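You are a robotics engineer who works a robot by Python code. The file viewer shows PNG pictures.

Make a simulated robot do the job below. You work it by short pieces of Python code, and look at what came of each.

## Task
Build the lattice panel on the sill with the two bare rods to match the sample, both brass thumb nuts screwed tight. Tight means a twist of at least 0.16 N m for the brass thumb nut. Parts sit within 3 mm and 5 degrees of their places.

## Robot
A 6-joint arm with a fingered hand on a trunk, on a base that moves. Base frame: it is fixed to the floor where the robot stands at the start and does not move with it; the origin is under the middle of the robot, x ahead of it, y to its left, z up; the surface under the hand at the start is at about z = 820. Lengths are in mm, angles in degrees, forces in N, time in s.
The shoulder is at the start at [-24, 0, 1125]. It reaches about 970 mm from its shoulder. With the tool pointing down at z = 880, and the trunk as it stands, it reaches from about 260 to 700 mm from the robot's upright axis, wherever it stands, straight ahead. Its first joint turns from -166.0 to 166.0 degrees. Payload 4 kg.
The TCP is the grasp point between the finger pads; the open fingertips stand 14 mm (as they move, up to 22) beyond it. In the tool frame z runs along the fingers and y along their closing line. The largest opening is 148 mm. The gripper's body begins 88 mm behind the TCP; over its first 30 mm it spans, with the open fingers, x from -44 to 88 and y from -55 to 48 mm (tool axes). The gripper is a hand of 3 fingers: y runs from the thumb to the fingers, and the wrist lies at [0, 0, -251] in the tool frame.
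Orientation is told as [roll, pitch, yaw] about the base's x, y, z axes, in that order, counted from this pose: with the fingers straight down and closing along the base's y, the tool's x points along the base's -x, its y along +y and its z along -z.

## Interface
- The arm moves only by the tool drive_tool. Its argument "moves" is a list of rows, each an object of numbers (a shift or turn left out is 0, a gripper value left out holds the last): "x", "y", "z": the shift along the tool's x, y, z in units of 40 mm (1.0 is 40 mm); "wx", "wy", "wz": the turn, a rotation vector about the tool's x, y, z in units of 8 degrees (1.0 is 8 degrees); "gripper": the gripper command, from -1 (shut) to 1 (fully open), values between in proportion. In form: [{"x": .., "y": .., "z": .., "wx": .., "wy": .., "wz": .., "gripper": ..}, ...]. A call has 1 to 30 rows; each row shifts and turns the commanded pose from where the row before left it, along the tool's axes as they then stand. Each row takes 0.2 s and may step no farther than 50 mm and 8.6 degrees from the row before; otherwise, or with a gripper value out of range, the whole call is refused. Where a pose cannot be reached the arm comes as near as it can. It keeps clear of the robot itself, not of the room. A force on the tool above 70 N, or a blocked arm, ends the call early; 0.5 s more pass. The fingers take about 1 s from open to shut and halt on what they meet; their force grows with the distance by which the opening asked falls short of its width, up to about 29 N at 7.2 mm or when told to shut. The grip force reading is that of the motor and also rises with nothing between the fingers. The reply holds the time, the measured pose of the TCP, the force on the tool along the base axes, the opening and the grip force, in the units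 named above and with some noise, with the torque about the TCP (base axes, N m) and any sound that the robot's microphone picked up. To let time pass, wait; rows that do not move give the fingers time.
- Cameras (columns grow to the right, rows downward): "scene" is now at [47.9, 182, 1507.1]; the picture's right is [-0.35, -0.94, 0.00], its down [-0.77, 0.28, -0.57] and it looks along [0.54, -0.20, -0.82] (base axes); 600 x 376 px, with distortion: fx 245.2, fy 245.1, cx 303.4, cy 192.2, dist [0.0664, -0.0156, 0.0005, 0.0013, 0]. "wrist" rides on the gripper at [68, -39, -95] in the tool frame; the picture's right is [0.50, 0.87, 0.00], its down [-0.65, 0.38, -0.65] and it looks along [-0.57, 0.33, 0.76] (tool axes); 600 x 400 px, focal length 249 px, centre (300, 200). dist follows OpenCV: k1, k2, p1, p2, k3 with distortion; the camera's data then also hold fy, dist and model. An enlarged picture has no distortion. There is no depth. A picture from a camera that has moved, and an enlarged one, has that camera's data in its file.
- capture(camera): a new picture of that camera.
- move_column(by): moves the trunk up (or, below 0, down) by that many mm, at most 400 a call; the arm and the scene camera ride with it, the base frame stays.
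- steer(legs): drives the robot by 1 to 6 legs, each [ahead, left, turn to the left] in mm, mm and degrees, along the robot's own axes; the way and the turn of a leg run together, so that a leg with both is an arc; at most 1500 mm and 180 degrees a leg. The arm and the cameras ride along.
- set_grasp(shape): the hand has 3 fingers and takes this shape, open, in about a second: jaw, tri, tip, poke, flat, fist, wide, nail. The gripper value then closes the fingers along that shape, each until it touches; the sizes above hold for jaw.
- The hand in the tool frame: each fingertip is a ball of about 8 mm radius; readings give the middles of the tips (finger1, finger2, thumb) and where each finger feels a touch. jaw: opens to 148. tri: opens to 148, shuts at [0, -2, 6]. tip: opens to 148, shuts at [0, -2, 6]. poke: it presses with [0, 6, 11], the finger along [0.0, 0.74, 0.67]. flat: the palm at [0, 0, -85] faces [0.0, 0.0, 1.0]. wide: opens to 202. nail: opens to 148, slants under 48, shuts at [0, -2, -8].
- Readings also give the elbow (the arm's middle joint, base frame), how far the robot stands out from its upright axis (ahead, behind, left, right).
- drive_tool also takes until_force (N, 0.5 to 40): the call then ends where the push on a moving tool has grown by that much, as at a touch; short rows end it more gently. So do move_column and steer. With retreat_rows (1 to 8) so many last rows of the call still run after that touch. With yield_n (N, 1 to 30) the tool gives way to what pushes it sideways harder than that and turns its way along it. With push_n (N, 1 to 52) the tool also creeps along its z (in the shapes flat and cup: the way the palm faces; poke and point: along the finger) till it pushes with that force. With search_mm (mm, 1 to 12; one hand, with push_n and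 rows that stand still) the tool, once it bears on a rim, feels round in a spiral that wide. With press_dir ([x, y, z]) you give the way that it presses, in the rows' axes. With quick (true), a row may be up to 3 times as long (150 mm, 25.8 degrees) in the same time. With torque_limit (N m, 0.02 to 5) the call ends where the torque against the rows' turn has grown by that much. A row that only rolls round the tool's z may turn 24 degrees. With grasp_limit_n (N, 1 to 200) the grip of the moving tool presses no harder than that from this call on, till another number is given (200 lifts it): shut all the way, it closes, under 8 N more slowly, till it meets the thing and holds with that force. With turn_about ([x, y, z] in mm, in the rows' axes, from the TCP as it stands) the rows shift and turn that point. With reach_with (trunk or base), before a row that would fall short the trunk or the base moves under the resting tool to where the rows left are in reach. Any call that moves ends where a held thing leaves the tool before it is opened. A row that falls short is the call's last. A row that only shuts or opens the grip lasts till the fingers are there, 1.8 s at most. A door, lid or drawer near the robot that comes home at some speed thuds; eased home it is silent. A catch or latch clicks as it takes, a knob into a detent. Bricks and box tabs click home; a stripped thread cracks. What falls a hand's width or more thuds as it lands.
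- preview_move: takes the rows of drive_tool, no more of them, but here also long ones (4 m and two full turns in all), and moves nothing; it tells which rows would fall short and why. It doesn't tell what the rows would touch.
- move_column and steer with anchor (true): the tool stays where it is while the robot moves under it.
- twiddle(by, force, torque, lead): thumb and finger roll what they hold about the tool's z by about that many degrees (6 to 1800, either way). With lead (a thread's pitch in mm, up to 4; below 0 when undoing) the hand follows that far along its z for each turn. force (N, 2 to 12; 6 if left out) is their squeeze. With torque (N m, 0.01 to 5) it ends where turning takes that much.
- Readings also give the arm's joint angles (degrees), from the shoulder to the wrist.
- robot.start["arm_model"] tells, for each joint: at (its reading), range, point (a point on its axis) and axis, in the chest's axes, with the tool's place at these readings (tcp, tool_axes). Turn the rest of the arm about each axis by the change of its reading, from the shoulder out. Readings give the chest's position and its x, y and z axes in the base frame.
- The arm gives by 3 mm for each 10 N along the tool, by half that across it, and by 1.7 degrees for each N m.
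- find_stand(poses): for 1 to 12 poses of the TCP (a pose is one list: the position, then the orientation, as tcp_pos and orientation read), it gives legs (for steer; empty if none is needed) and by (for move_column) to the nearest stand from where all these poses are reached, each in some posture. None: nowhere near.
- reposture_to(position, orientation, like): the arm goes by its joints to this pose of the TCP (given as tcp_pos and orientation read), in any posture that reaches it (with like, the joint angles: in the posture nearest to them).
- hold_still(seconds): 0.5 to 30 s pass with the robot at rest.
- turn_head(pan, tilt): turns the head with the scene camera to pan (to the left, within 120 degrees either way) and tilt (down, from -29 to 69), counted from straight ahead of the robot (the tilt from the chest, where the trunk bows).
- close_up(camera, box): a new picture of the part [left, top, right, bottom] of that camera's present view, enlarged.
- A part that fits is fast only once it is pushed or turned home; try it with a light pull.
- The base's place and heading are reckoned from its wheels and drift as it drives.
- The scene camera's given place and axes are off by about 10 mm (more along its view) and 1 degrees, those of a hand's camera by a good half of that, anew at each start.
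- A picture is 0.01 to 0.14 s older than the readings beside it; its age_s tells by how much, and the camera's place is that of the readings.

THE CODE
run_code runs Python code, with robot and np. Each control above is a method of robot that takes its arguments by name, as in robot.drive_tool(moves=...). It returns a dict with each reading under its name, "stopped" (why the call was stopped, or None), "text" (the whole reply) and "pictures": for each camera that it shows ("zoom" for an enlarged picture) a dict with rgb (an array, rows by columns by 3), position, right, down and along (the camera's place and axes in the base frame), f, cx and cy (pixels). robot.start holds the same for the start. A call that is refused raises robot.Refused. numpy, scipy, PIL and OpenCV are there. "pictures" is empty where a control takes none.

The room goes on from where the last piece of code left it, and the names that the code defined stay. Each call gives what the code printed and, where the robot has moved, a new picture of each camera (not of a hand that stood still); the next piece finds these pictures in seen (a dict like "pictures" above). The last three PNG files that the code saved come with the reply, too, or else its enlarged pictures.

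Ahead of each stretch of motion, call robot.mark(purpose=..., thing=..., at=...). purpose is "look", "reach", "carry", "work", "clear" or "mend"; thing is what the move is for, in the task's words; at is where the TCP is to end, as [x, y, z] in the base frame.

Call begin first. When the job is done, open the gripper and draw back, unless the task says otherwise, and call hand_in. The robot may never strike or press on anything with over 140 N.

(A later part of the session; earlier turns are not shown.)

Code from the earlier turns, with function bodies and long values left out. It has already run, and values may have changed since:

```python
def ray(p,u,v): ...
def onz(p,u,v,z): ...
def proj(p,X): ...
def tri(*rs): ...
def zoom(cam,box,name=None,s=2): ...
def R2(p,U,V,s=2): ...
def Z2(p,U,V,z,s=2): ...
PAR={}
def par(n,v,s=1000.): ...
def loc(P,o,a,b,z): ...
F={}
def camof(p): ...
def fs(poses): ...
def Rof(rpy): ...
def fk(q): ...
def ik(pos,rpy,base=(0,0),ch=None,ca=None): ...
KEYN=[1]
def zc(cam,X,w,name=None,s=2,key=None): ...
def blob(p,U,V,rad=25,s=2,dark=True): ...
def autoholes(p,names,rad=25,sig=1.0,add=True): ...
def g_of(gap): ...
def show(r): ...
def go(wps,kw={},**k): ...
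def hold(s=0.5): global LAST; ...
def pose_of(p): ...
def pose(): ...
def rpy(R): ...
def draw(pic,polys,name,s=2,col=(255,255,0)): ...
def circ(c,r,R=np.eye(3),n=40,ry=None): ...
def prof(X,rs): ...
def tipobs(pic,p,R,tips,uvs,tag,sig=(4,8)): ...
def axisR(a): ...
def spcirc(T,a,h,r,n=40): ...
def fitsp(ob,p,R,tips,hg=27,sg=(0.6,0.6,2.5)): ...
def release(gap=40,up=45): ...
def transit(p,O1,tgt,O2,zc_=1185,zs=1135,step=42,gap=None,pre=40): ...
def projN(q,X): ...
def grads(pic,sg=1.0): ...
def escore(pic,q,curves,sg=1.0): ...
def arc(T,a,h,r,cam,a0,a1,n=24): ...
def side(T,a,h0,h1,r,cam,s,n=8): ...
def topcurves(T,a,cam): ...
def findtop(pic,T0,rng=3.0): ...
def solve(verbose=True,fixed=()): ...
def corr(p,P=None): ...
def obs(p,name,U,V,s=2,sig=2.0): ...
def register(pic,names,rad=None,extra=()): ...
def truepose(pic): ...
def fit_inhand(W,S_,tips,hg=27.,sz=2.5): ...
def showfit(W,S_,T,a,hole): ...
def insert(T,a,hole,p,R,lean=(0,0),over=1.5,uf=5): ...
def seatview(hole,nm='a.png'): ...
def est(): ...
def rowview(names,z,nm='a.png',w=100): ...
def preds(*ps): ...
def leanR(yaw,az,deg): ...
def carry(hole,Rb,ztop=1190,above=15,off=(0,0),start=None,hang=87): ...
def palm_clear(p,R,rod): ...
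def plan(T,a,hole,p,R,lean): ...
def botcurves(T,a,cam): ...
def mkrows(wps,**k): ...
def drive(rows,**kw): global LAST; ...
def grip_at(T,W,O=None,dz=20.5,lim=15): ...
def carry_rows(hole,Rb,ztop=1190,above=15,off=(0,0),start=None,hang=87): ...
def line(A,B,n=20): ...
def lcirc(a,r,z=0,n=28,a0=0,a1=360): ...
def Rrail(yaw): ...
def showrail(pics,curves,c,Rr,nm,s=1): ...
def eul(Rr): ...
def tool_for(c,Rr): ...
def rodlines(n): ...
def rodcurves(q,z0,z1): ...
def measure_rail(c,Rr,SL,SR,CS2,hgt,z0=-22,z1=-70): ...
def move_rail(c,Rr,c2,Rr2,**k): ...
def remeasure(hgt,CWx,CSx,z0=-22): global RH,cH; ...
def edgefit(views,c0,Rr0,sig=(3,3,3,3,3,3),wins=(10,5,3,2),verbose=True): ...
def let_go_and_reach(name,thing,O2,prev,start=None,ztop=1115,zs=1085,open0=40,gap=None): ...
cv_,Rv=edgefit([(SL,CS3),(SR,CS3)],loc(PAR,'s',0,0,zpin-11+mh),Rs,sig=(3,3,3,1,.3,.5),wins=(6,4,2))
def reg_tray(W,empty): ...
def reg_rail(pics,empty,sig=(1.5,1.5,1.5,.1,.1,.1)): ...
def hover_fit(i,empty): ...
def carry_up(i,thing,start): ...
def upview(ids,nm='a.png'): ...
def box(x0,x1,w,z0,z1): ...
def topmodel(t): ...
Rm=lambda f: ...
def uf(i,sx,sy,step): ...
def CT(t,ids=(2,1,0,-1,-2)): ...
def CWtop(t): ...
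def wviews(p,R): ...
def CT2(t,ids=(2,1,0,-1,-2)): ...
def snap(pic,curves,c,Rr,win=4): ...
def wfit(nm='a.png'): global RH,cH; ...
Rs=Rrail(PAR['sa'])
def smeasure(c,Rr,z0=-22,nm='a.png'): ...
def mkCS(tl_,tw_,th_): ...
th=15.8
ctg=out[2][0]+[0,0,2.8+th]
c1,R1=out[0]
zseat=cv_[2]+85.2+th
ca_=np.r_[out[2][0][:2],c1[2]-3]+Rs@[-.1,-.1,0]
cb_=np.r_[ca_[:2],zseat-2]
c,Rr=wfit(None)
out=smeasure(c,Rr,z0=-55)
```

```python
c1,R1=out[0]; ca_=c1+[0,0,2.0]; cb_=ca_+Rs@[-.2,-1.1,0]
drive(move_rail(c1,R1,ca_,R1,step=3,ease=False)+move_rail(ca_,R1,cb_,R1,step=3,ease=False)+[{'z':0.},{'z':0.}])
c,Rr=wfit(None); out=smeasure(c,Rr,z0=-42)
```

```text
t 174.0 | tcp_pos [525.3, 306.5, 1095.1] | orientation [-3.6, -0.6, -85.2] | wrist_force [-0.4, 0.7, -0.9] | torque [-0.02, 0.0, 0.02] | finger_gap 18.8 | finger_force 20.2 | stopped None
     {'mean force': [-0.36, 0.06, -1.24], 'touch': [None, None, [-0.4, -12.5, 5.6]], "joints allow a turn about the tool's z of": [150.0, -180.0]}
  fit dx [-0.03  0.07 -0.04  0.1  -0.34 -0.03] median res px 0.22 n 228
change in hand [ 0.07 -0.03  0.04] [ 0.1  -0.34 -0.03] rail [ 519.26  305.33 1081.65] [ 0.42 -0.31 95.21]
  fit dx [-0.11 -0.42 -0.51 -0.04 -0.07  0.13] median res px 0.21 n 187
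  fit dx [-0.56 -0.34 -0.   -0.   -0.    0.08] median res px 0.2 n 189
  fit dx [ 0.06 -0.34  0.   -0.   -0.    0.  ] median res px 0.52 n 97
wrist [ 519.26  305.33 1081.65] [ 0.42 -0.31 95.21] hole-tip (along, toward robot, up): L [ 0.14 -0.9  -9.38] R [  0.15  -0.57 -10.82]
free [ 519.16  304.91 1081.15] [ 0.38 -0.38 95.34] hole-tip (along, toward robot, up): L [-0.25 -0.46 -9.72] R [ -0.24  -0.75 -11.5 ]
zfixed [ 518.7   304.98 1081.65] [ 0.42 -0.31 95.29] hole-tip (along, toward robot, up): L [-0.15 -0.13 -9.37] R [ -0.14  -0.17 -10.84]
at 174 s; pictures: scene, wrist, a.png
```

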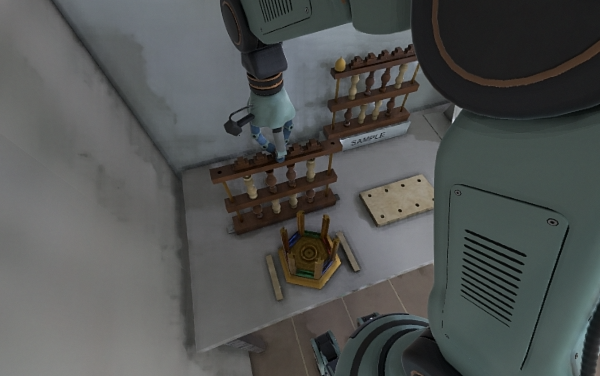

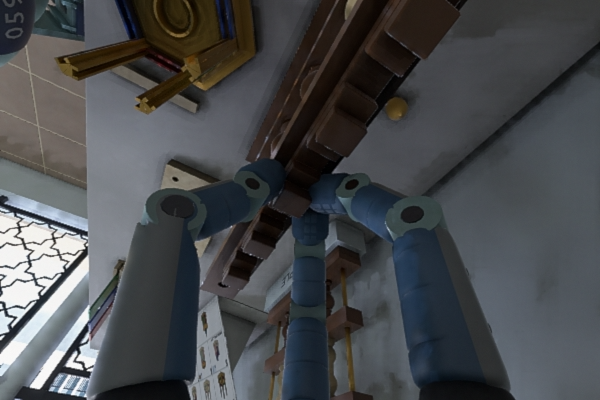

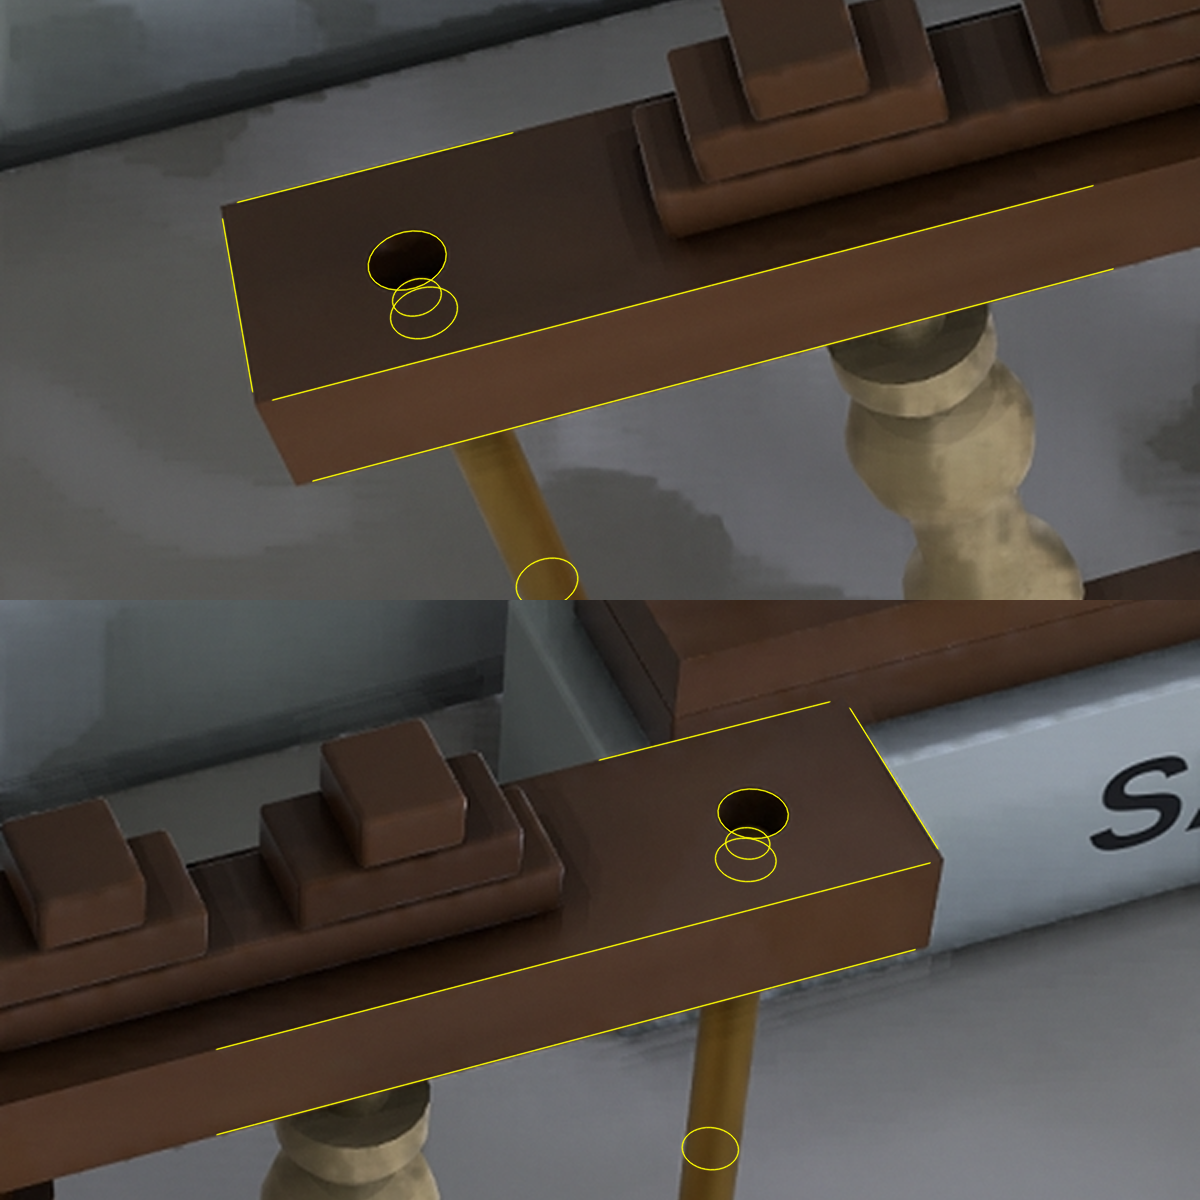

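```python
c1,R1=out[0]; cb_=np.r_[c1[:2],zseat-2]+Rs@[.1,.15,0]
drive(move_rail(c1,R1,cb_,R1,step=2,ease=False),until_force=5)
c,Rr=wfit(None); out=smeasure(c,Rr,z0=-55); print('seat',zseat)
```

```text
t 175.3 | tcp_pos [525.3, 306.3, 1094.4] | orientation [-3.6, -0.6, -85.2] | wrist_force [-0.8, -0.1, 0.3] | torque [-0.02, 0.05, 0.0] | finger_gap 18.8 | finger_force 19.7 | stopped stopped in row 4: the force on the tool changed by as much as was asked; the commanded pose now lies on the row's line, as far along as the tool got
     {'touch': [None, None, [-0.6, -12.7, 4.2]], "joints allow a turn about the tool's z of": [150.0, -180.0], 'stopped in row 4': "the force on the tool changed by as much as was asked; the commanded pose now lies on the row's line, as far along as the tool got"}
  fit dx [-0.04 -0.13  0.06  0.33  0.33 -0.01] median res px 0.21 n 226
change in hand [-0.13 -0.05 -0.05] [ 0.33  0.33 -0.01] rail [ 519.48  305.1  1080.67] [ 0.84  0.02 95.23]
  fit dx [-0.21  0.2  -1.45 -0.09 -0.1   0.15] median res px 0.22 n 190
  fit dx [-1.46 -0.13 -0.    0.03  0.    0.06] median res px 0.2 n 165
  fit dx [-0.05 -0.09  0.    0.    0.   -0.  ] median res px 0.53 n 74
wrist [ 519.48  305.1  1080.67] [ 0.84  0.02 95.23] hole-tip (along, toward robot, up): L [ -0.46  -1.03 -11.13] R [ -0.46  -0.79 -11.04]
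free [ 519.27  305.3  1079.22] [ 0.75 -0.08 95.37] hole-tip (along, toward robot, up): L [ -0.21  -0.52 -12.34] R [ -0.21  -0.96 -12.73]
zfixed [ 518.02  304.97 1080.67] [ 0.87  0.02 95.28] hole-tip (along, toward robot, up): L [ -0.45   0.59 -11.13] R [ -0.45   0.56 -11.04]
seat 1062.9849148229193
at 175 s; pictures: scene, wrist, a.png
```

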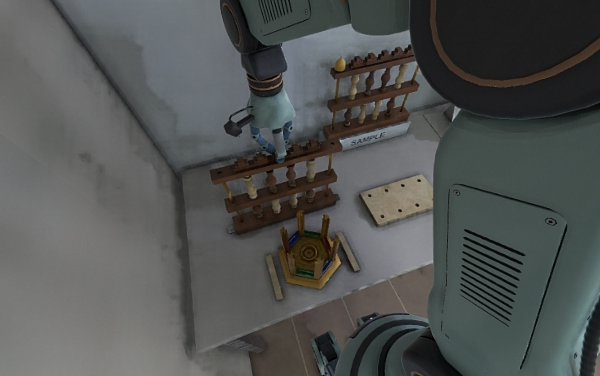

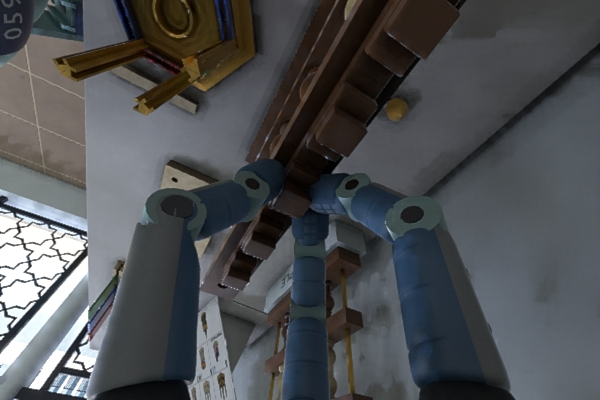

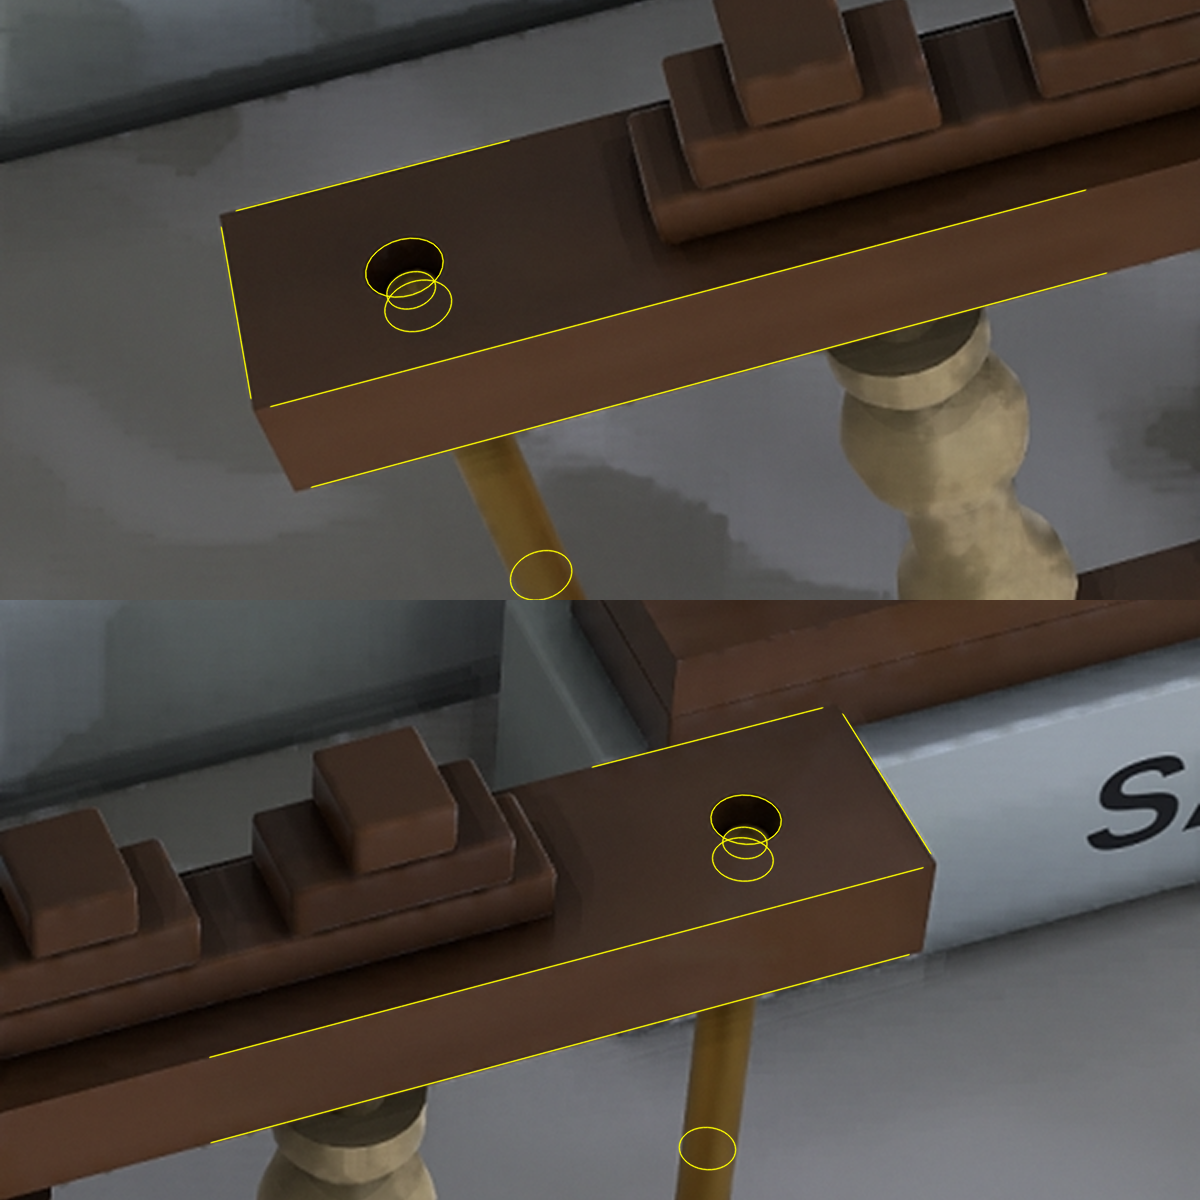

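```python
c1,R1=out[0]; ca_=c1+[0,0,1.8]; cb_=ca_+Rs@[.25,.9,0]
drive(move_rail(c1,R1,ca_,R1,step=3,ease=False)+move_rail(ca_,R1,cb_,R1,step=3,ease=False)+[{'z':0.},{'z':0.}])
c,Rr=wfit(None); out=smeasure(c,Rr,z0=-42)
```

```text
t 176.1 | tcp_pos [524.2, 305.9, 1096.0] | orientation [-3.6, -0.7, -85.1] | wrist_force [0.6, -0.4, -1.2] | torque [0.0, -0.02, 0.04] | finger_gap 18.8 | finger_force 19.1 | stopped None
     {'mean force': [0.1, -0.35, -1.06], 'touch': [None, None, [-0.9, -13.9, 4.5]], "joints allow a turn about the tool's z of": [150.0, -180.0]}
  fit dx [ 0.08  0.04 -0.15 -0.29 -0.16  0.05] median res px 0.23 n 230
change in hand [0.03 0.09 0.15] [-0.29 -0.16  0.05] rail [ 518.93  305.36 1081.37] [ 0.47 -0.04 95.28]
  fit dx [-0.52  0.36 -0.78 -0.11 -0.16  0.14] median res px 0.21 n 188
  fit dx [-1.21  0.3  -0.    0.01 -0.    0.  ] median res px 0.29 n 177
  fit dx [-0.08  0.09  0.    0.    0.   -0.  ] median res px 0.42 n 90
wrist [ 518.93  305.36 1081.37] [ 0.47 -0.04 95.28] hole-tip (along, toward robot, up): L [ -0.31  -0.5  -10.29] R [ -0.31  -0.5  -10.48]
free [ 518.41  305.72 1080.59] [ 0.36 -0.2  95.42] hole-tip (along, toward robot, up): L [  0.14   0.3  -10.69] R [  0.14  -0.38 -11.65]
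zfixed [ 517.73  305.66 1081.37] [ 0.48 -0.04 95.28] hole-tip (along, toward robot, up): L [  0.1    0.69 -10.29] R [  0.1    0.67 -10.49]
at 176 s; pictures: scene, wrist, a.png
```

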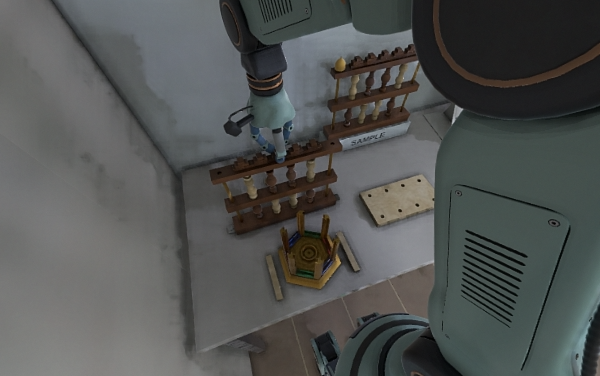

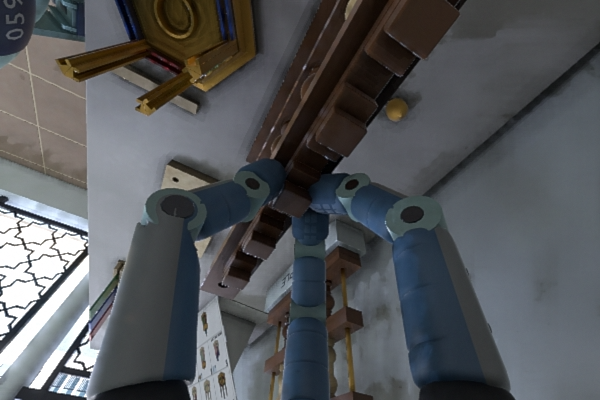

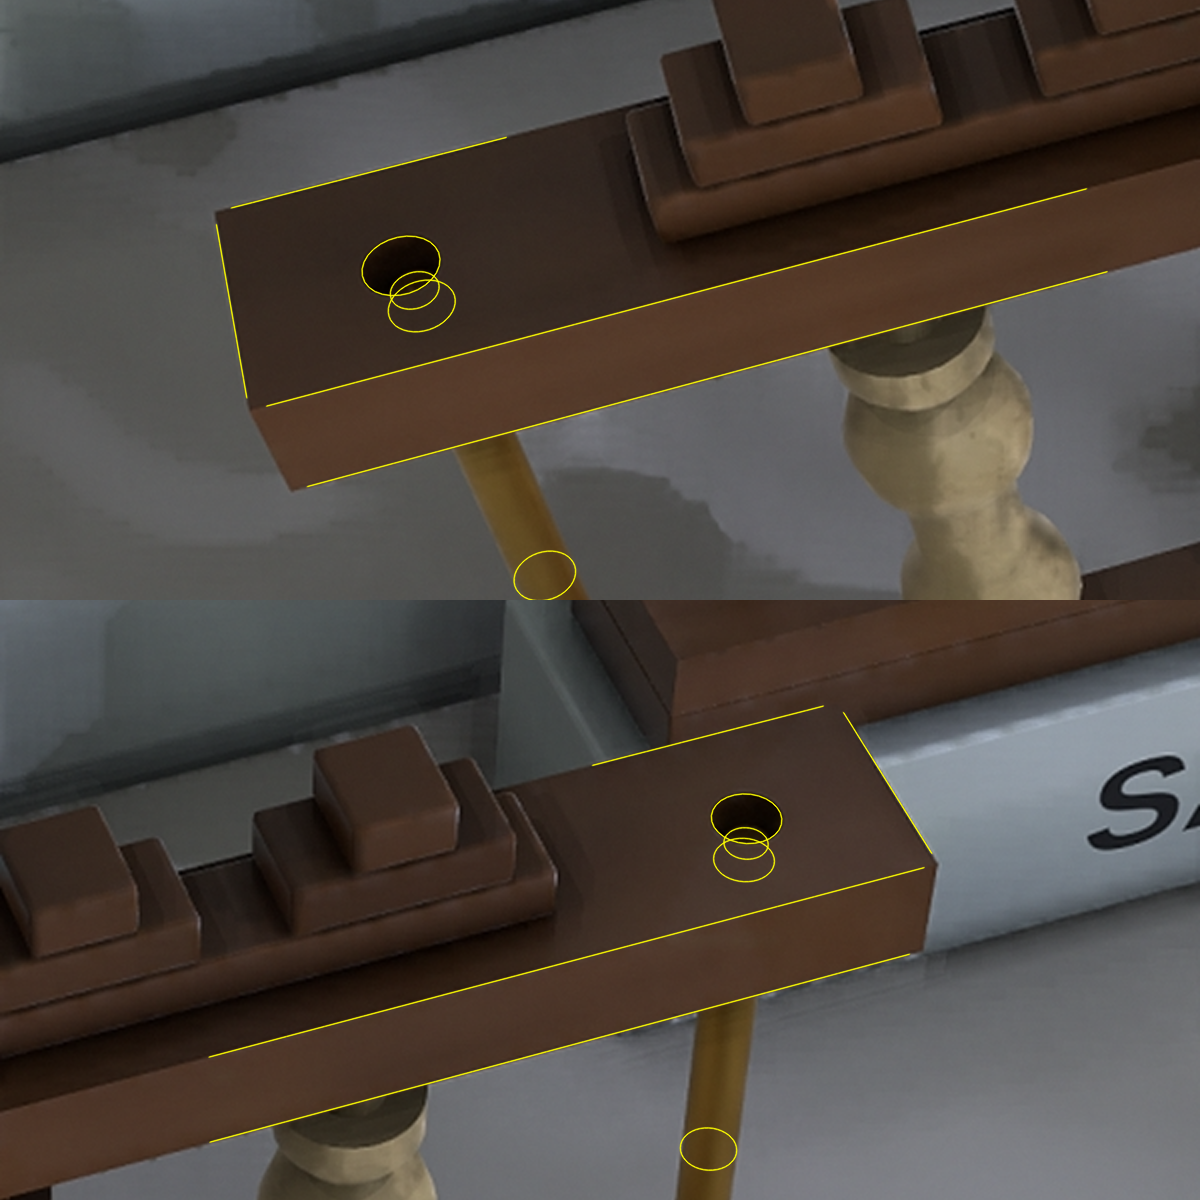

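```python
c1,R1=out[0]; ca_=c1+Rs@[-.05,.25,-.3]; cb_=np.r_[ca_[:2],zseat-2]
drive(move_rail(c1,R1,ca_,R1,step=2,ease=False)+move_rail(ca_,R1,cb_,R1,step=2,ease=False),until_force=5)
c,Rr=wfit(None); out=smeasure(c,Rr,z0=-55); print('seat',zseat)
```

```text
t 179.1 | tcp_pos [524.2, 305.8, 1077.6] | orientation [-3.6, -0.7, -85.1] | wrist_force [0.5, 0.7, 0.3] | torque [0.04, -0.04, 0.0] | finger_gap 18.8 | finger_force 20.3 | stopped stopped in row 11: the force on the tool changed by as much as was asked; the commanded pose now lies on the row's line, as far along as the tool got
     {'touch': [None, None, [0.3, -12.9, 5.1]], "joints allow a turn about the tool's z of": [150.0, -180.0], 'stopped in row 11': "the force on the tool changed by as much as was asked; the commanded pose now lies on the row's line, as far along as the tool got"}
  fit dx [ 0.02 -0.01  0.06 -0.19  0.14  0.06] median res px 0.2 n 232
change in hand [-0.01  0.01 -0.06] [-0.19  0.14  0.06] rail [ 517.66  305.63 1063.3 ] [ 0.22 -0.02 95.37]
  fit dx [ 0.36 -0.75  0.42  0.1  -0.22  0.2 ] median res px 0.26 n 175
  fit dx [ 0.72 -0.57  0.    0.03 -0.    0.02] median res px 0.23 n 174
  fit dx [-0.04 -0.18  0.    0.   -0.   -0.  ] median res px 0.64 n 121
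wrist [ 517.66  305.63 1063.3 ] [ 0.22 -0.02 95.37] hole-tip (along, toward robot, up): L [  0.34   0.91 -28.4 ] R [  0.34   0.47 -28.51]
free [ 518.02  304.88 1063.72] [ 0.32 -0.24 95.57] hole-tip (along, toward robot, up): L [ -0.38   1.13 -27.47] R [ -0.38  -0.27 -28.61]
zfixed [ 518.38  305.05 1063.3 ] [ 0.26 -0.02 95.39] hole-tip (along, toward robot, up): L [ -0.3   0.3 -28.4] R [ -0.3   -0.24 -28.51]
seat 1062.9849148229193
at 179 s; pictures: scene, wrist, a.png
```

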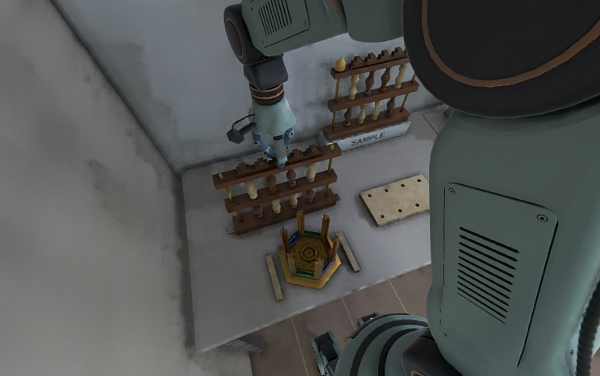

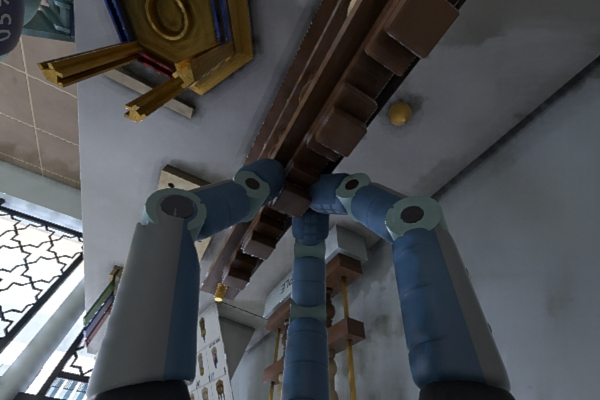

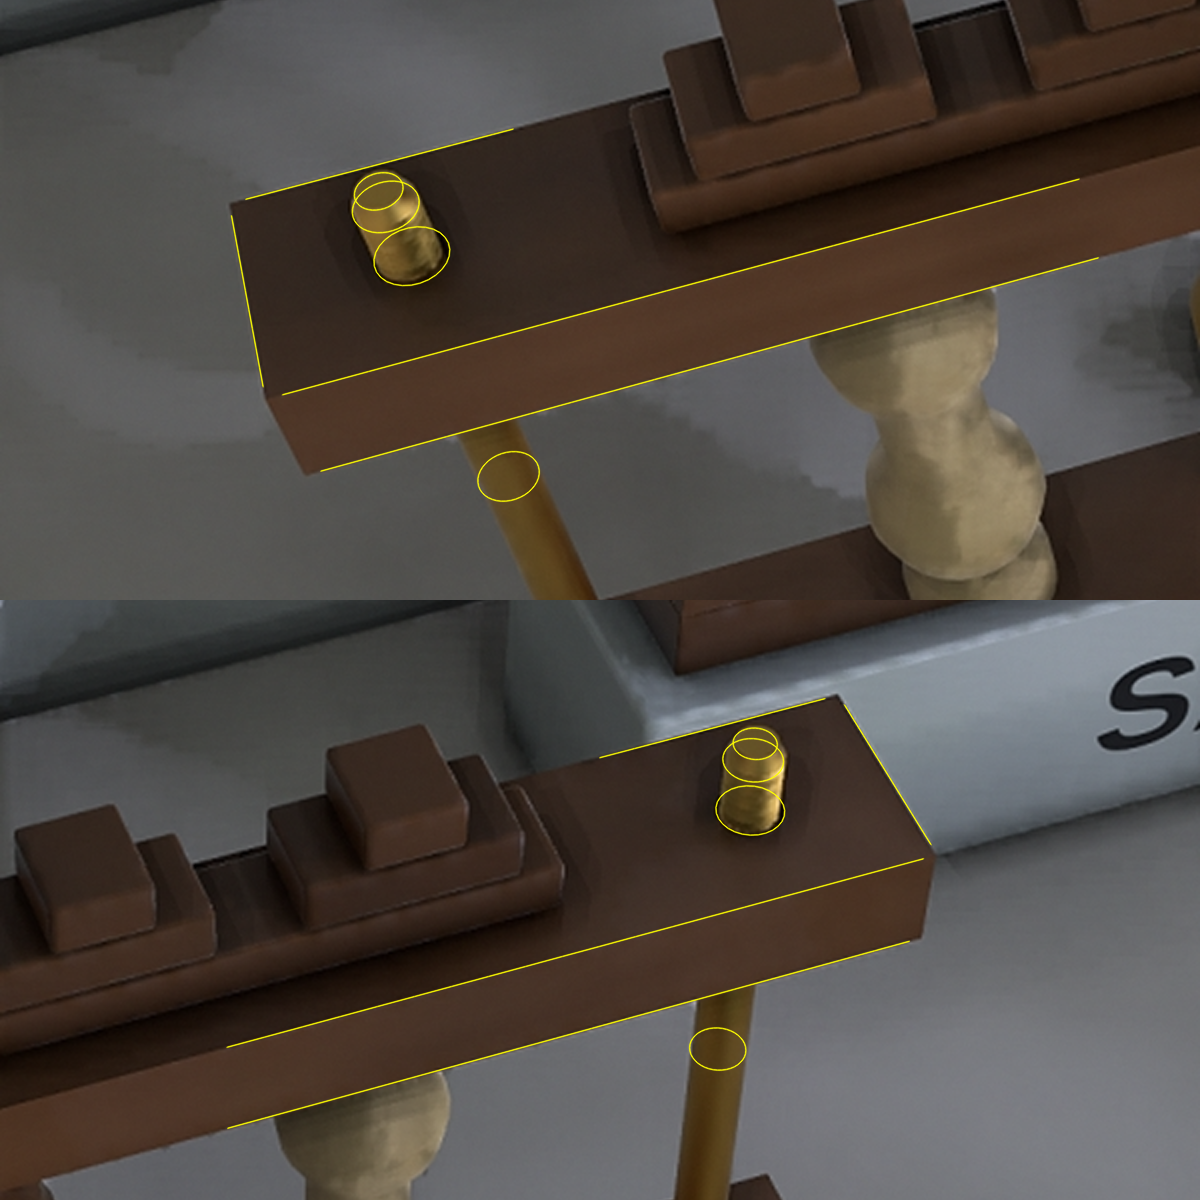

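```python
import inspect
print({n:F[n](PAR).round(1) for n in ('n1t','n2t','rodLt','rodRt')})
a=zoom('scene',[0,0,600,376],'a.png',2)
b=zc('scene',F['n1t'](PAR)-[0,0,15],100,'b.png')
c=zoom('wrist',[0,0,600,400],'c.png',2)
```

```text
{'n1t': array([649.1, 336.9, 858.6]), 'n2t': array([ 510.5, -667.6,  858.6]), 'rodLt': array([ 505.9,  440.1, 1076. ]), 'rodRt': array([ 530.8,  170.9, 1076. ])}
at 179 s; pictures: a.png, b.png, c.png
```

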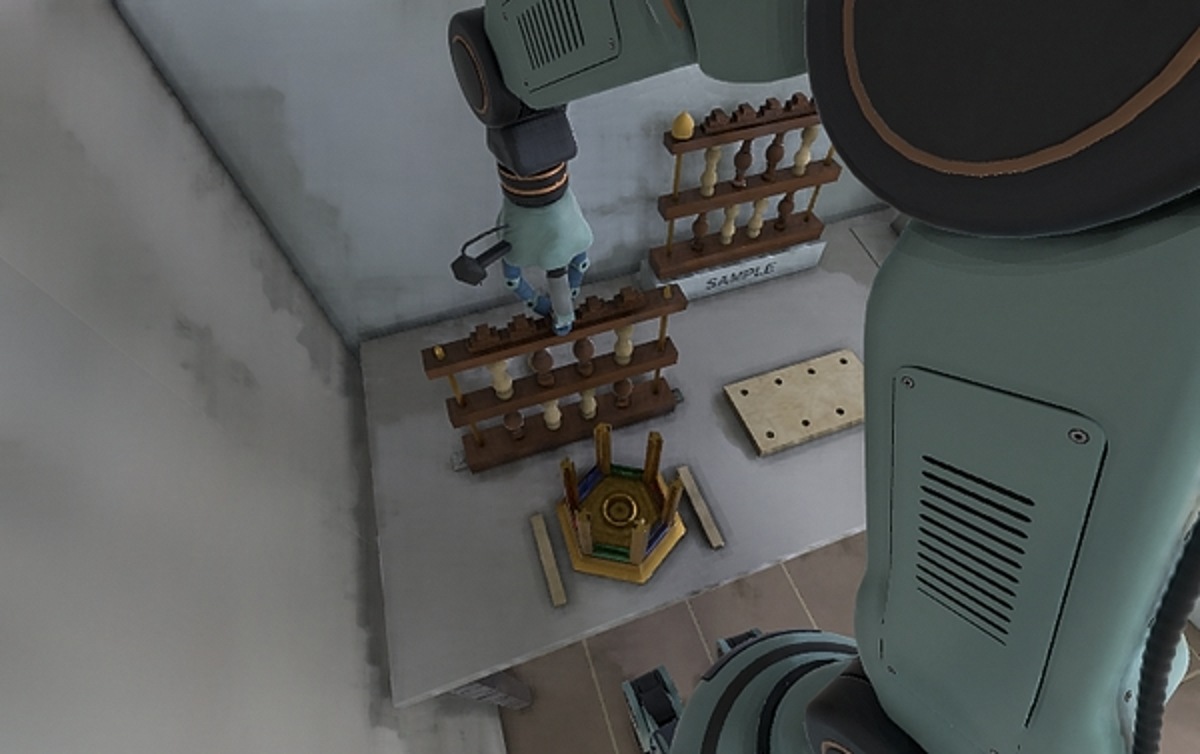

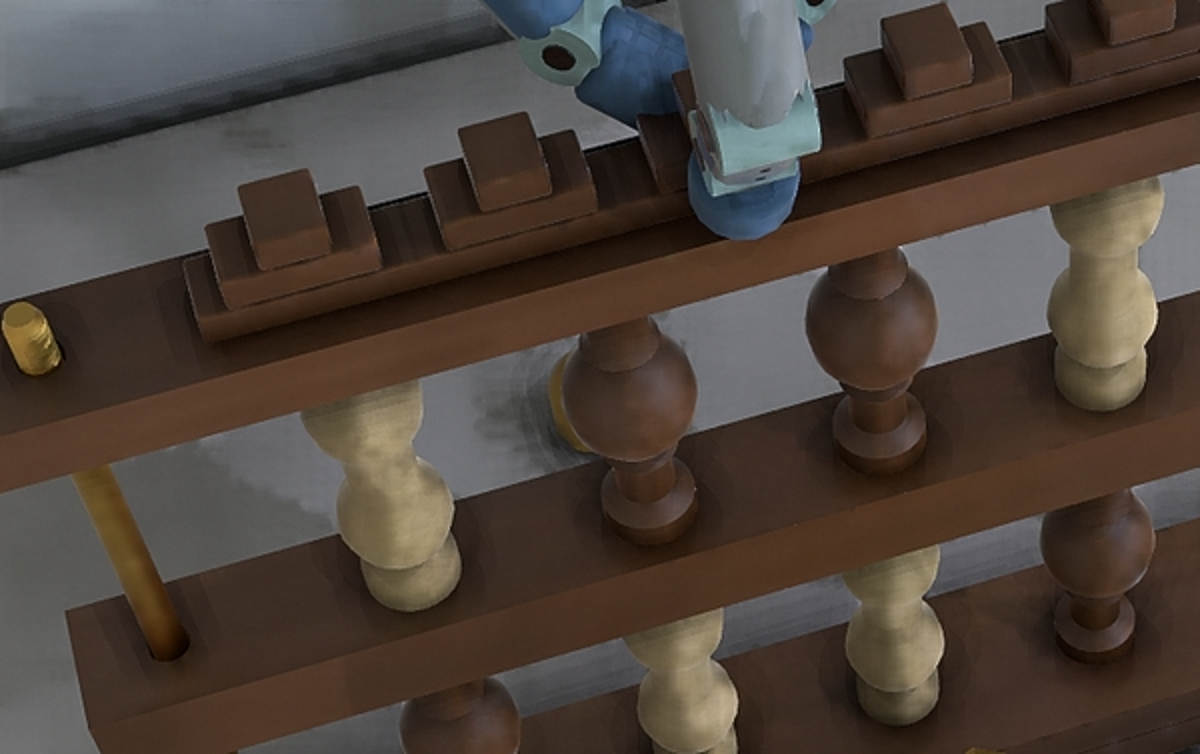

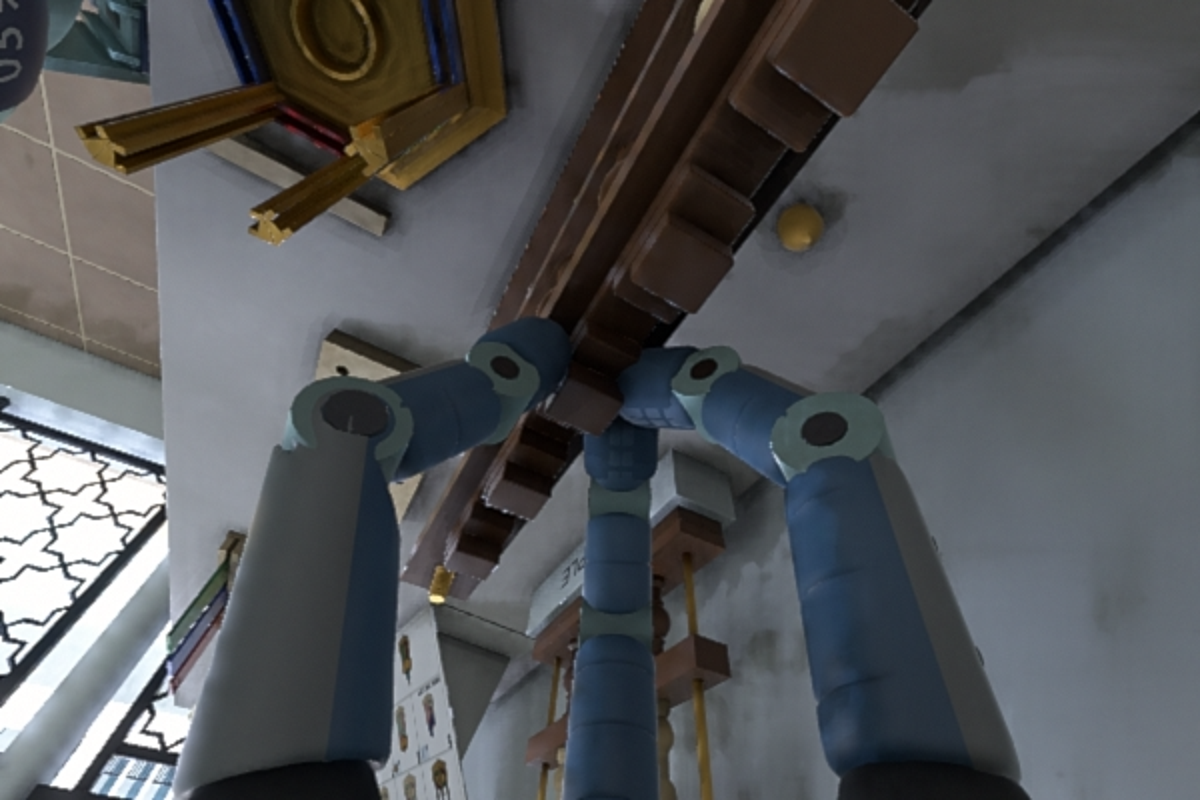

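```python
a=zc('wrist',F['n1t'](PAR)-[0,0,15],60,'a.png')
b=zoom('scene',[341-25,63-16,341+25,63+16],'b.png',2); b['cam']='s'; b['key']='s'+str(KEYN[0])
preds(a,b)
print([k for k in F])
print({k:round(v,2) for k,v in PAR.items() if k.startswith(('n1','n2','nut','stand'))})
```

```text
{'n1t': [659, 489]}
{}
['h1', 'b1', 'f1', 'm1', 'h2', 'b2', 'f2', 'm2', 'h3', 'b3', 'f3', 'm3', 'h4', 'b4', 'f4', 'm4', 'rodLb', 'rodLt', 'topL', 'mL', 'sillc_farL', 'sillc_farLbot', 'tray_farL', 'tray_farLbot', 'mid_farL', 'mid_farLbot', 'sillc_nearL', 'sillc_nearLbot', 'tray_nearL', 'tray_nearLbot', 'mid_nearL', 'mid_nearLbot', 'rodRb', 'rodRt', 'topR', 'mR', 'sillc_farR', 'sillc_farRbot', 'tray_farR', 'tray_farRbot', 'mid_farR', 'mid_farRbot', 'sillc_nearR', 'sillc_nearRbot', 'tray_nearR', 'tray_nearRbot', 'mid_nearR', 'mid_nearRbot', 'n1t', 'n2t', 'tip30', 'tip31', 'tip32', 'th1', 'old_m1', 'old_m2', 'old_m3', 'old_m4', 'old_mL', 'old_mid_farL', 'old_mid_farLbot', 'old_mid_nearL', 'old_mid_nearLbot', 'old_mR', 'old_mid_farR', 'old_mid_farRbot', 'old_mid_nearR', 'old_mid_nearRbot', 'v1', 'v2', 'v3', 'v4', 'U11-12', 'U1-1-12', 'U1-112', 'U01-12', 'U0-1-12', 'U0-112', 'U-1-1-12', 'U-1-112', 'U-2-1-12', 'U-2-112', 'U11-11', 'U1-1-11', 'U1-111', 'U21-12', 'U2-1-12', 'U2-112', 'U2112', 'U1112', 'U-11-12', 'U-1112', 'U-21-12', 'U-2112', 'UnR', 'UfR', 'UnRb']
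{'n1x': 649.1, 'n1y': 336.93, 'n2x': 510.48, 'n2y': -667.56, 'standAx': -0.37, 'standAy': -0.25, 'standAa': 0.02}
at 179 s; pictures: a.png, b.png
```

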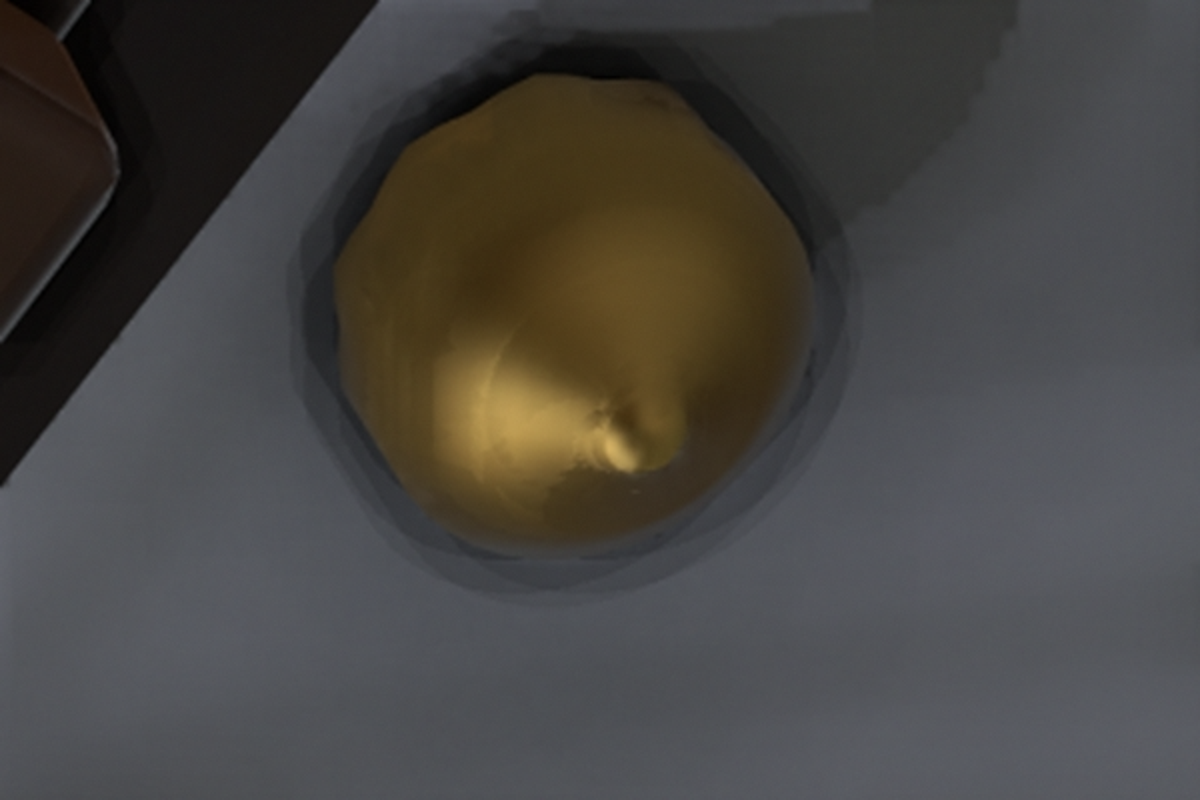

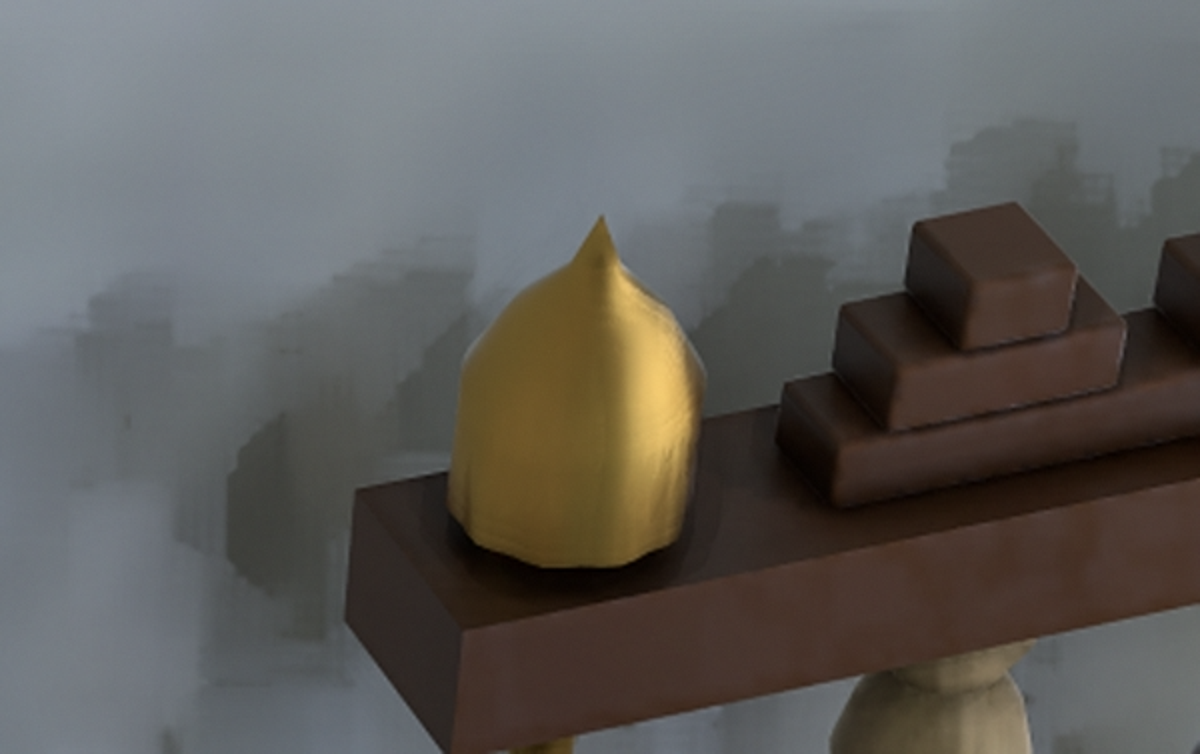

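```python
qa=corr(a)
base=[(338,262),(407,147),(535,73),(665,82)]
P=np.array([Z2(qa,U,V,823.6) for U,V in base]); print(P.round(1))
A=np.c_[2*P[:,0],2*P[:,1],np.ones(len(P))]; s=np.linalg.lstsq(A,(P[:,:2]**2).sum(1),rcond=None)[0]; print('centre',s[:2],'r',np.sqrt(s[2]+s[0]**2+s[1]**2), np.linalg.norm(np.diff(P,axis=0),axis=1))
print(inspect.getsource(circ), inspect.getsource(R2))
# sample nut: find by assuming same rail top height offset unknown -> use width
qb=corr(b)
o=qb['position']
def ray(q,U,V):
    X=Z2(q,U,V,900.); d=X-q['position']; return d/np.linalg.norm(d)
dl,dr=ray(qb,448,495),ray(qb,692,490); print('ang width',np.degrees(np.arccos(dl@dr)), 'elev',np.degrees(np.arcsin(dl[2])))
for z in (1090,1100,1110):
    c=Z2(qb,570,503,z); print(z,c.round(1),'width',np.linalg.norm(c-o)*np.arccos(dl@dr), 'rail w',np.linalg.norm(Z2(qb,357,490,z)-Z2(qb,463,631,z)))
```

```text
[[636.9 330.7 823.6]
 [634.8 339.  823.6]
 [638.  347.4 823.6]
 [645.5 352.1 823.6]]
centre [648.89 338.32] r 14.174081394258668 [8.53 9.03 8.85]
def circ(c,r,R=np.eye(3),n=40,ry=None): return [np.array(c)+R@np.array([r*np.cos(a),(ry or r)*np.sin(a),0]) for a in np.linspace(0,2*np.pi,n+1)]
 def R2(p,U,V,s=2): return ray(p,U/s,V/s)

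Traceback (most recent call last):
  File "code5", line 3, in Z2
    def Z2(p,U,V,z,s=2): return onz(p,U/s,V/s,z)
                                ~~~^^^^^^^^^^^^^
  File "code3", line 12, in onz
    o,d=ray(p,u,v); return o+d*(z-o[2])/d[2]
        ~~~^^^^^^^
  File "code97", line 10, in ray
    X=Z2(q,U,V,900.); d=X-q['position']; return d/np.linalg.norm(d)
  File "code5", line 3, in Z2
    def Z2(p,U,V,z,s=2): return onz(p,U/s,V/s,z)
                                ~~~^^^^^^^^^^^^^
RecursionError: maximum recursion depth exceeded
at 179 s; pictures: none, as the robot has not moved
```

```python
import linecache
src=''.join(linecache.getlines('code3'))
import glob
# was ray redefined later than code3?
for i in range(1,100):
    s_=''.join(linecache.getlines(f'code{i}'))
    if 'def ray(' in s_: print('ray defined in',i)
exec(src[:src.index('def onz')])
dl_,dr_=R2(qb,448,495)[1],R2(qb,692,490)[1]; w_=np.arccos(dl_@dr_); print('ang',np.degrees(w_),'elev',np.degrees(np.arcsin(dl_[2])))
oc=qb['position']; dm=R2(qb,570,497)[1]; D_=28.0/w_; cb=oc+dm*D_; print('base centre',cb)
# height of the tip above the base centre
o_,d_=R2(qb,602,214); t_=np.linalg.norm(cb[:2]-o_[:2])/np.linalg.norm(d_[:2]); print('tip',o_+d_*t_-cb)
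draw(b,[circ(cb+[0,0,h],r) for h,r in ((0,14),(10,14),(16,14),(20,13.5),(25,11),(30,6))]+[[cb+[0,0,38]]],'b.png')
c0_=np.array([648.9,338.3,823.6])
draw(a,[circ(c0_+[0,0,h],r) for h,r in ((0,14),(16,14),(20,13.5),(25,11))]+[[c0_+[0,0,38]]],'a.png');
```

```text
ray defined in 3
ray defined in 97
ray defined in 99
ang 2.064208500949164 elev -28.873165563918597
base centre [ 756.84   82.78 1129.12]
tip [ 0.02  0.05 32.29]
at 179 s; pictures: b.png, a.png
```

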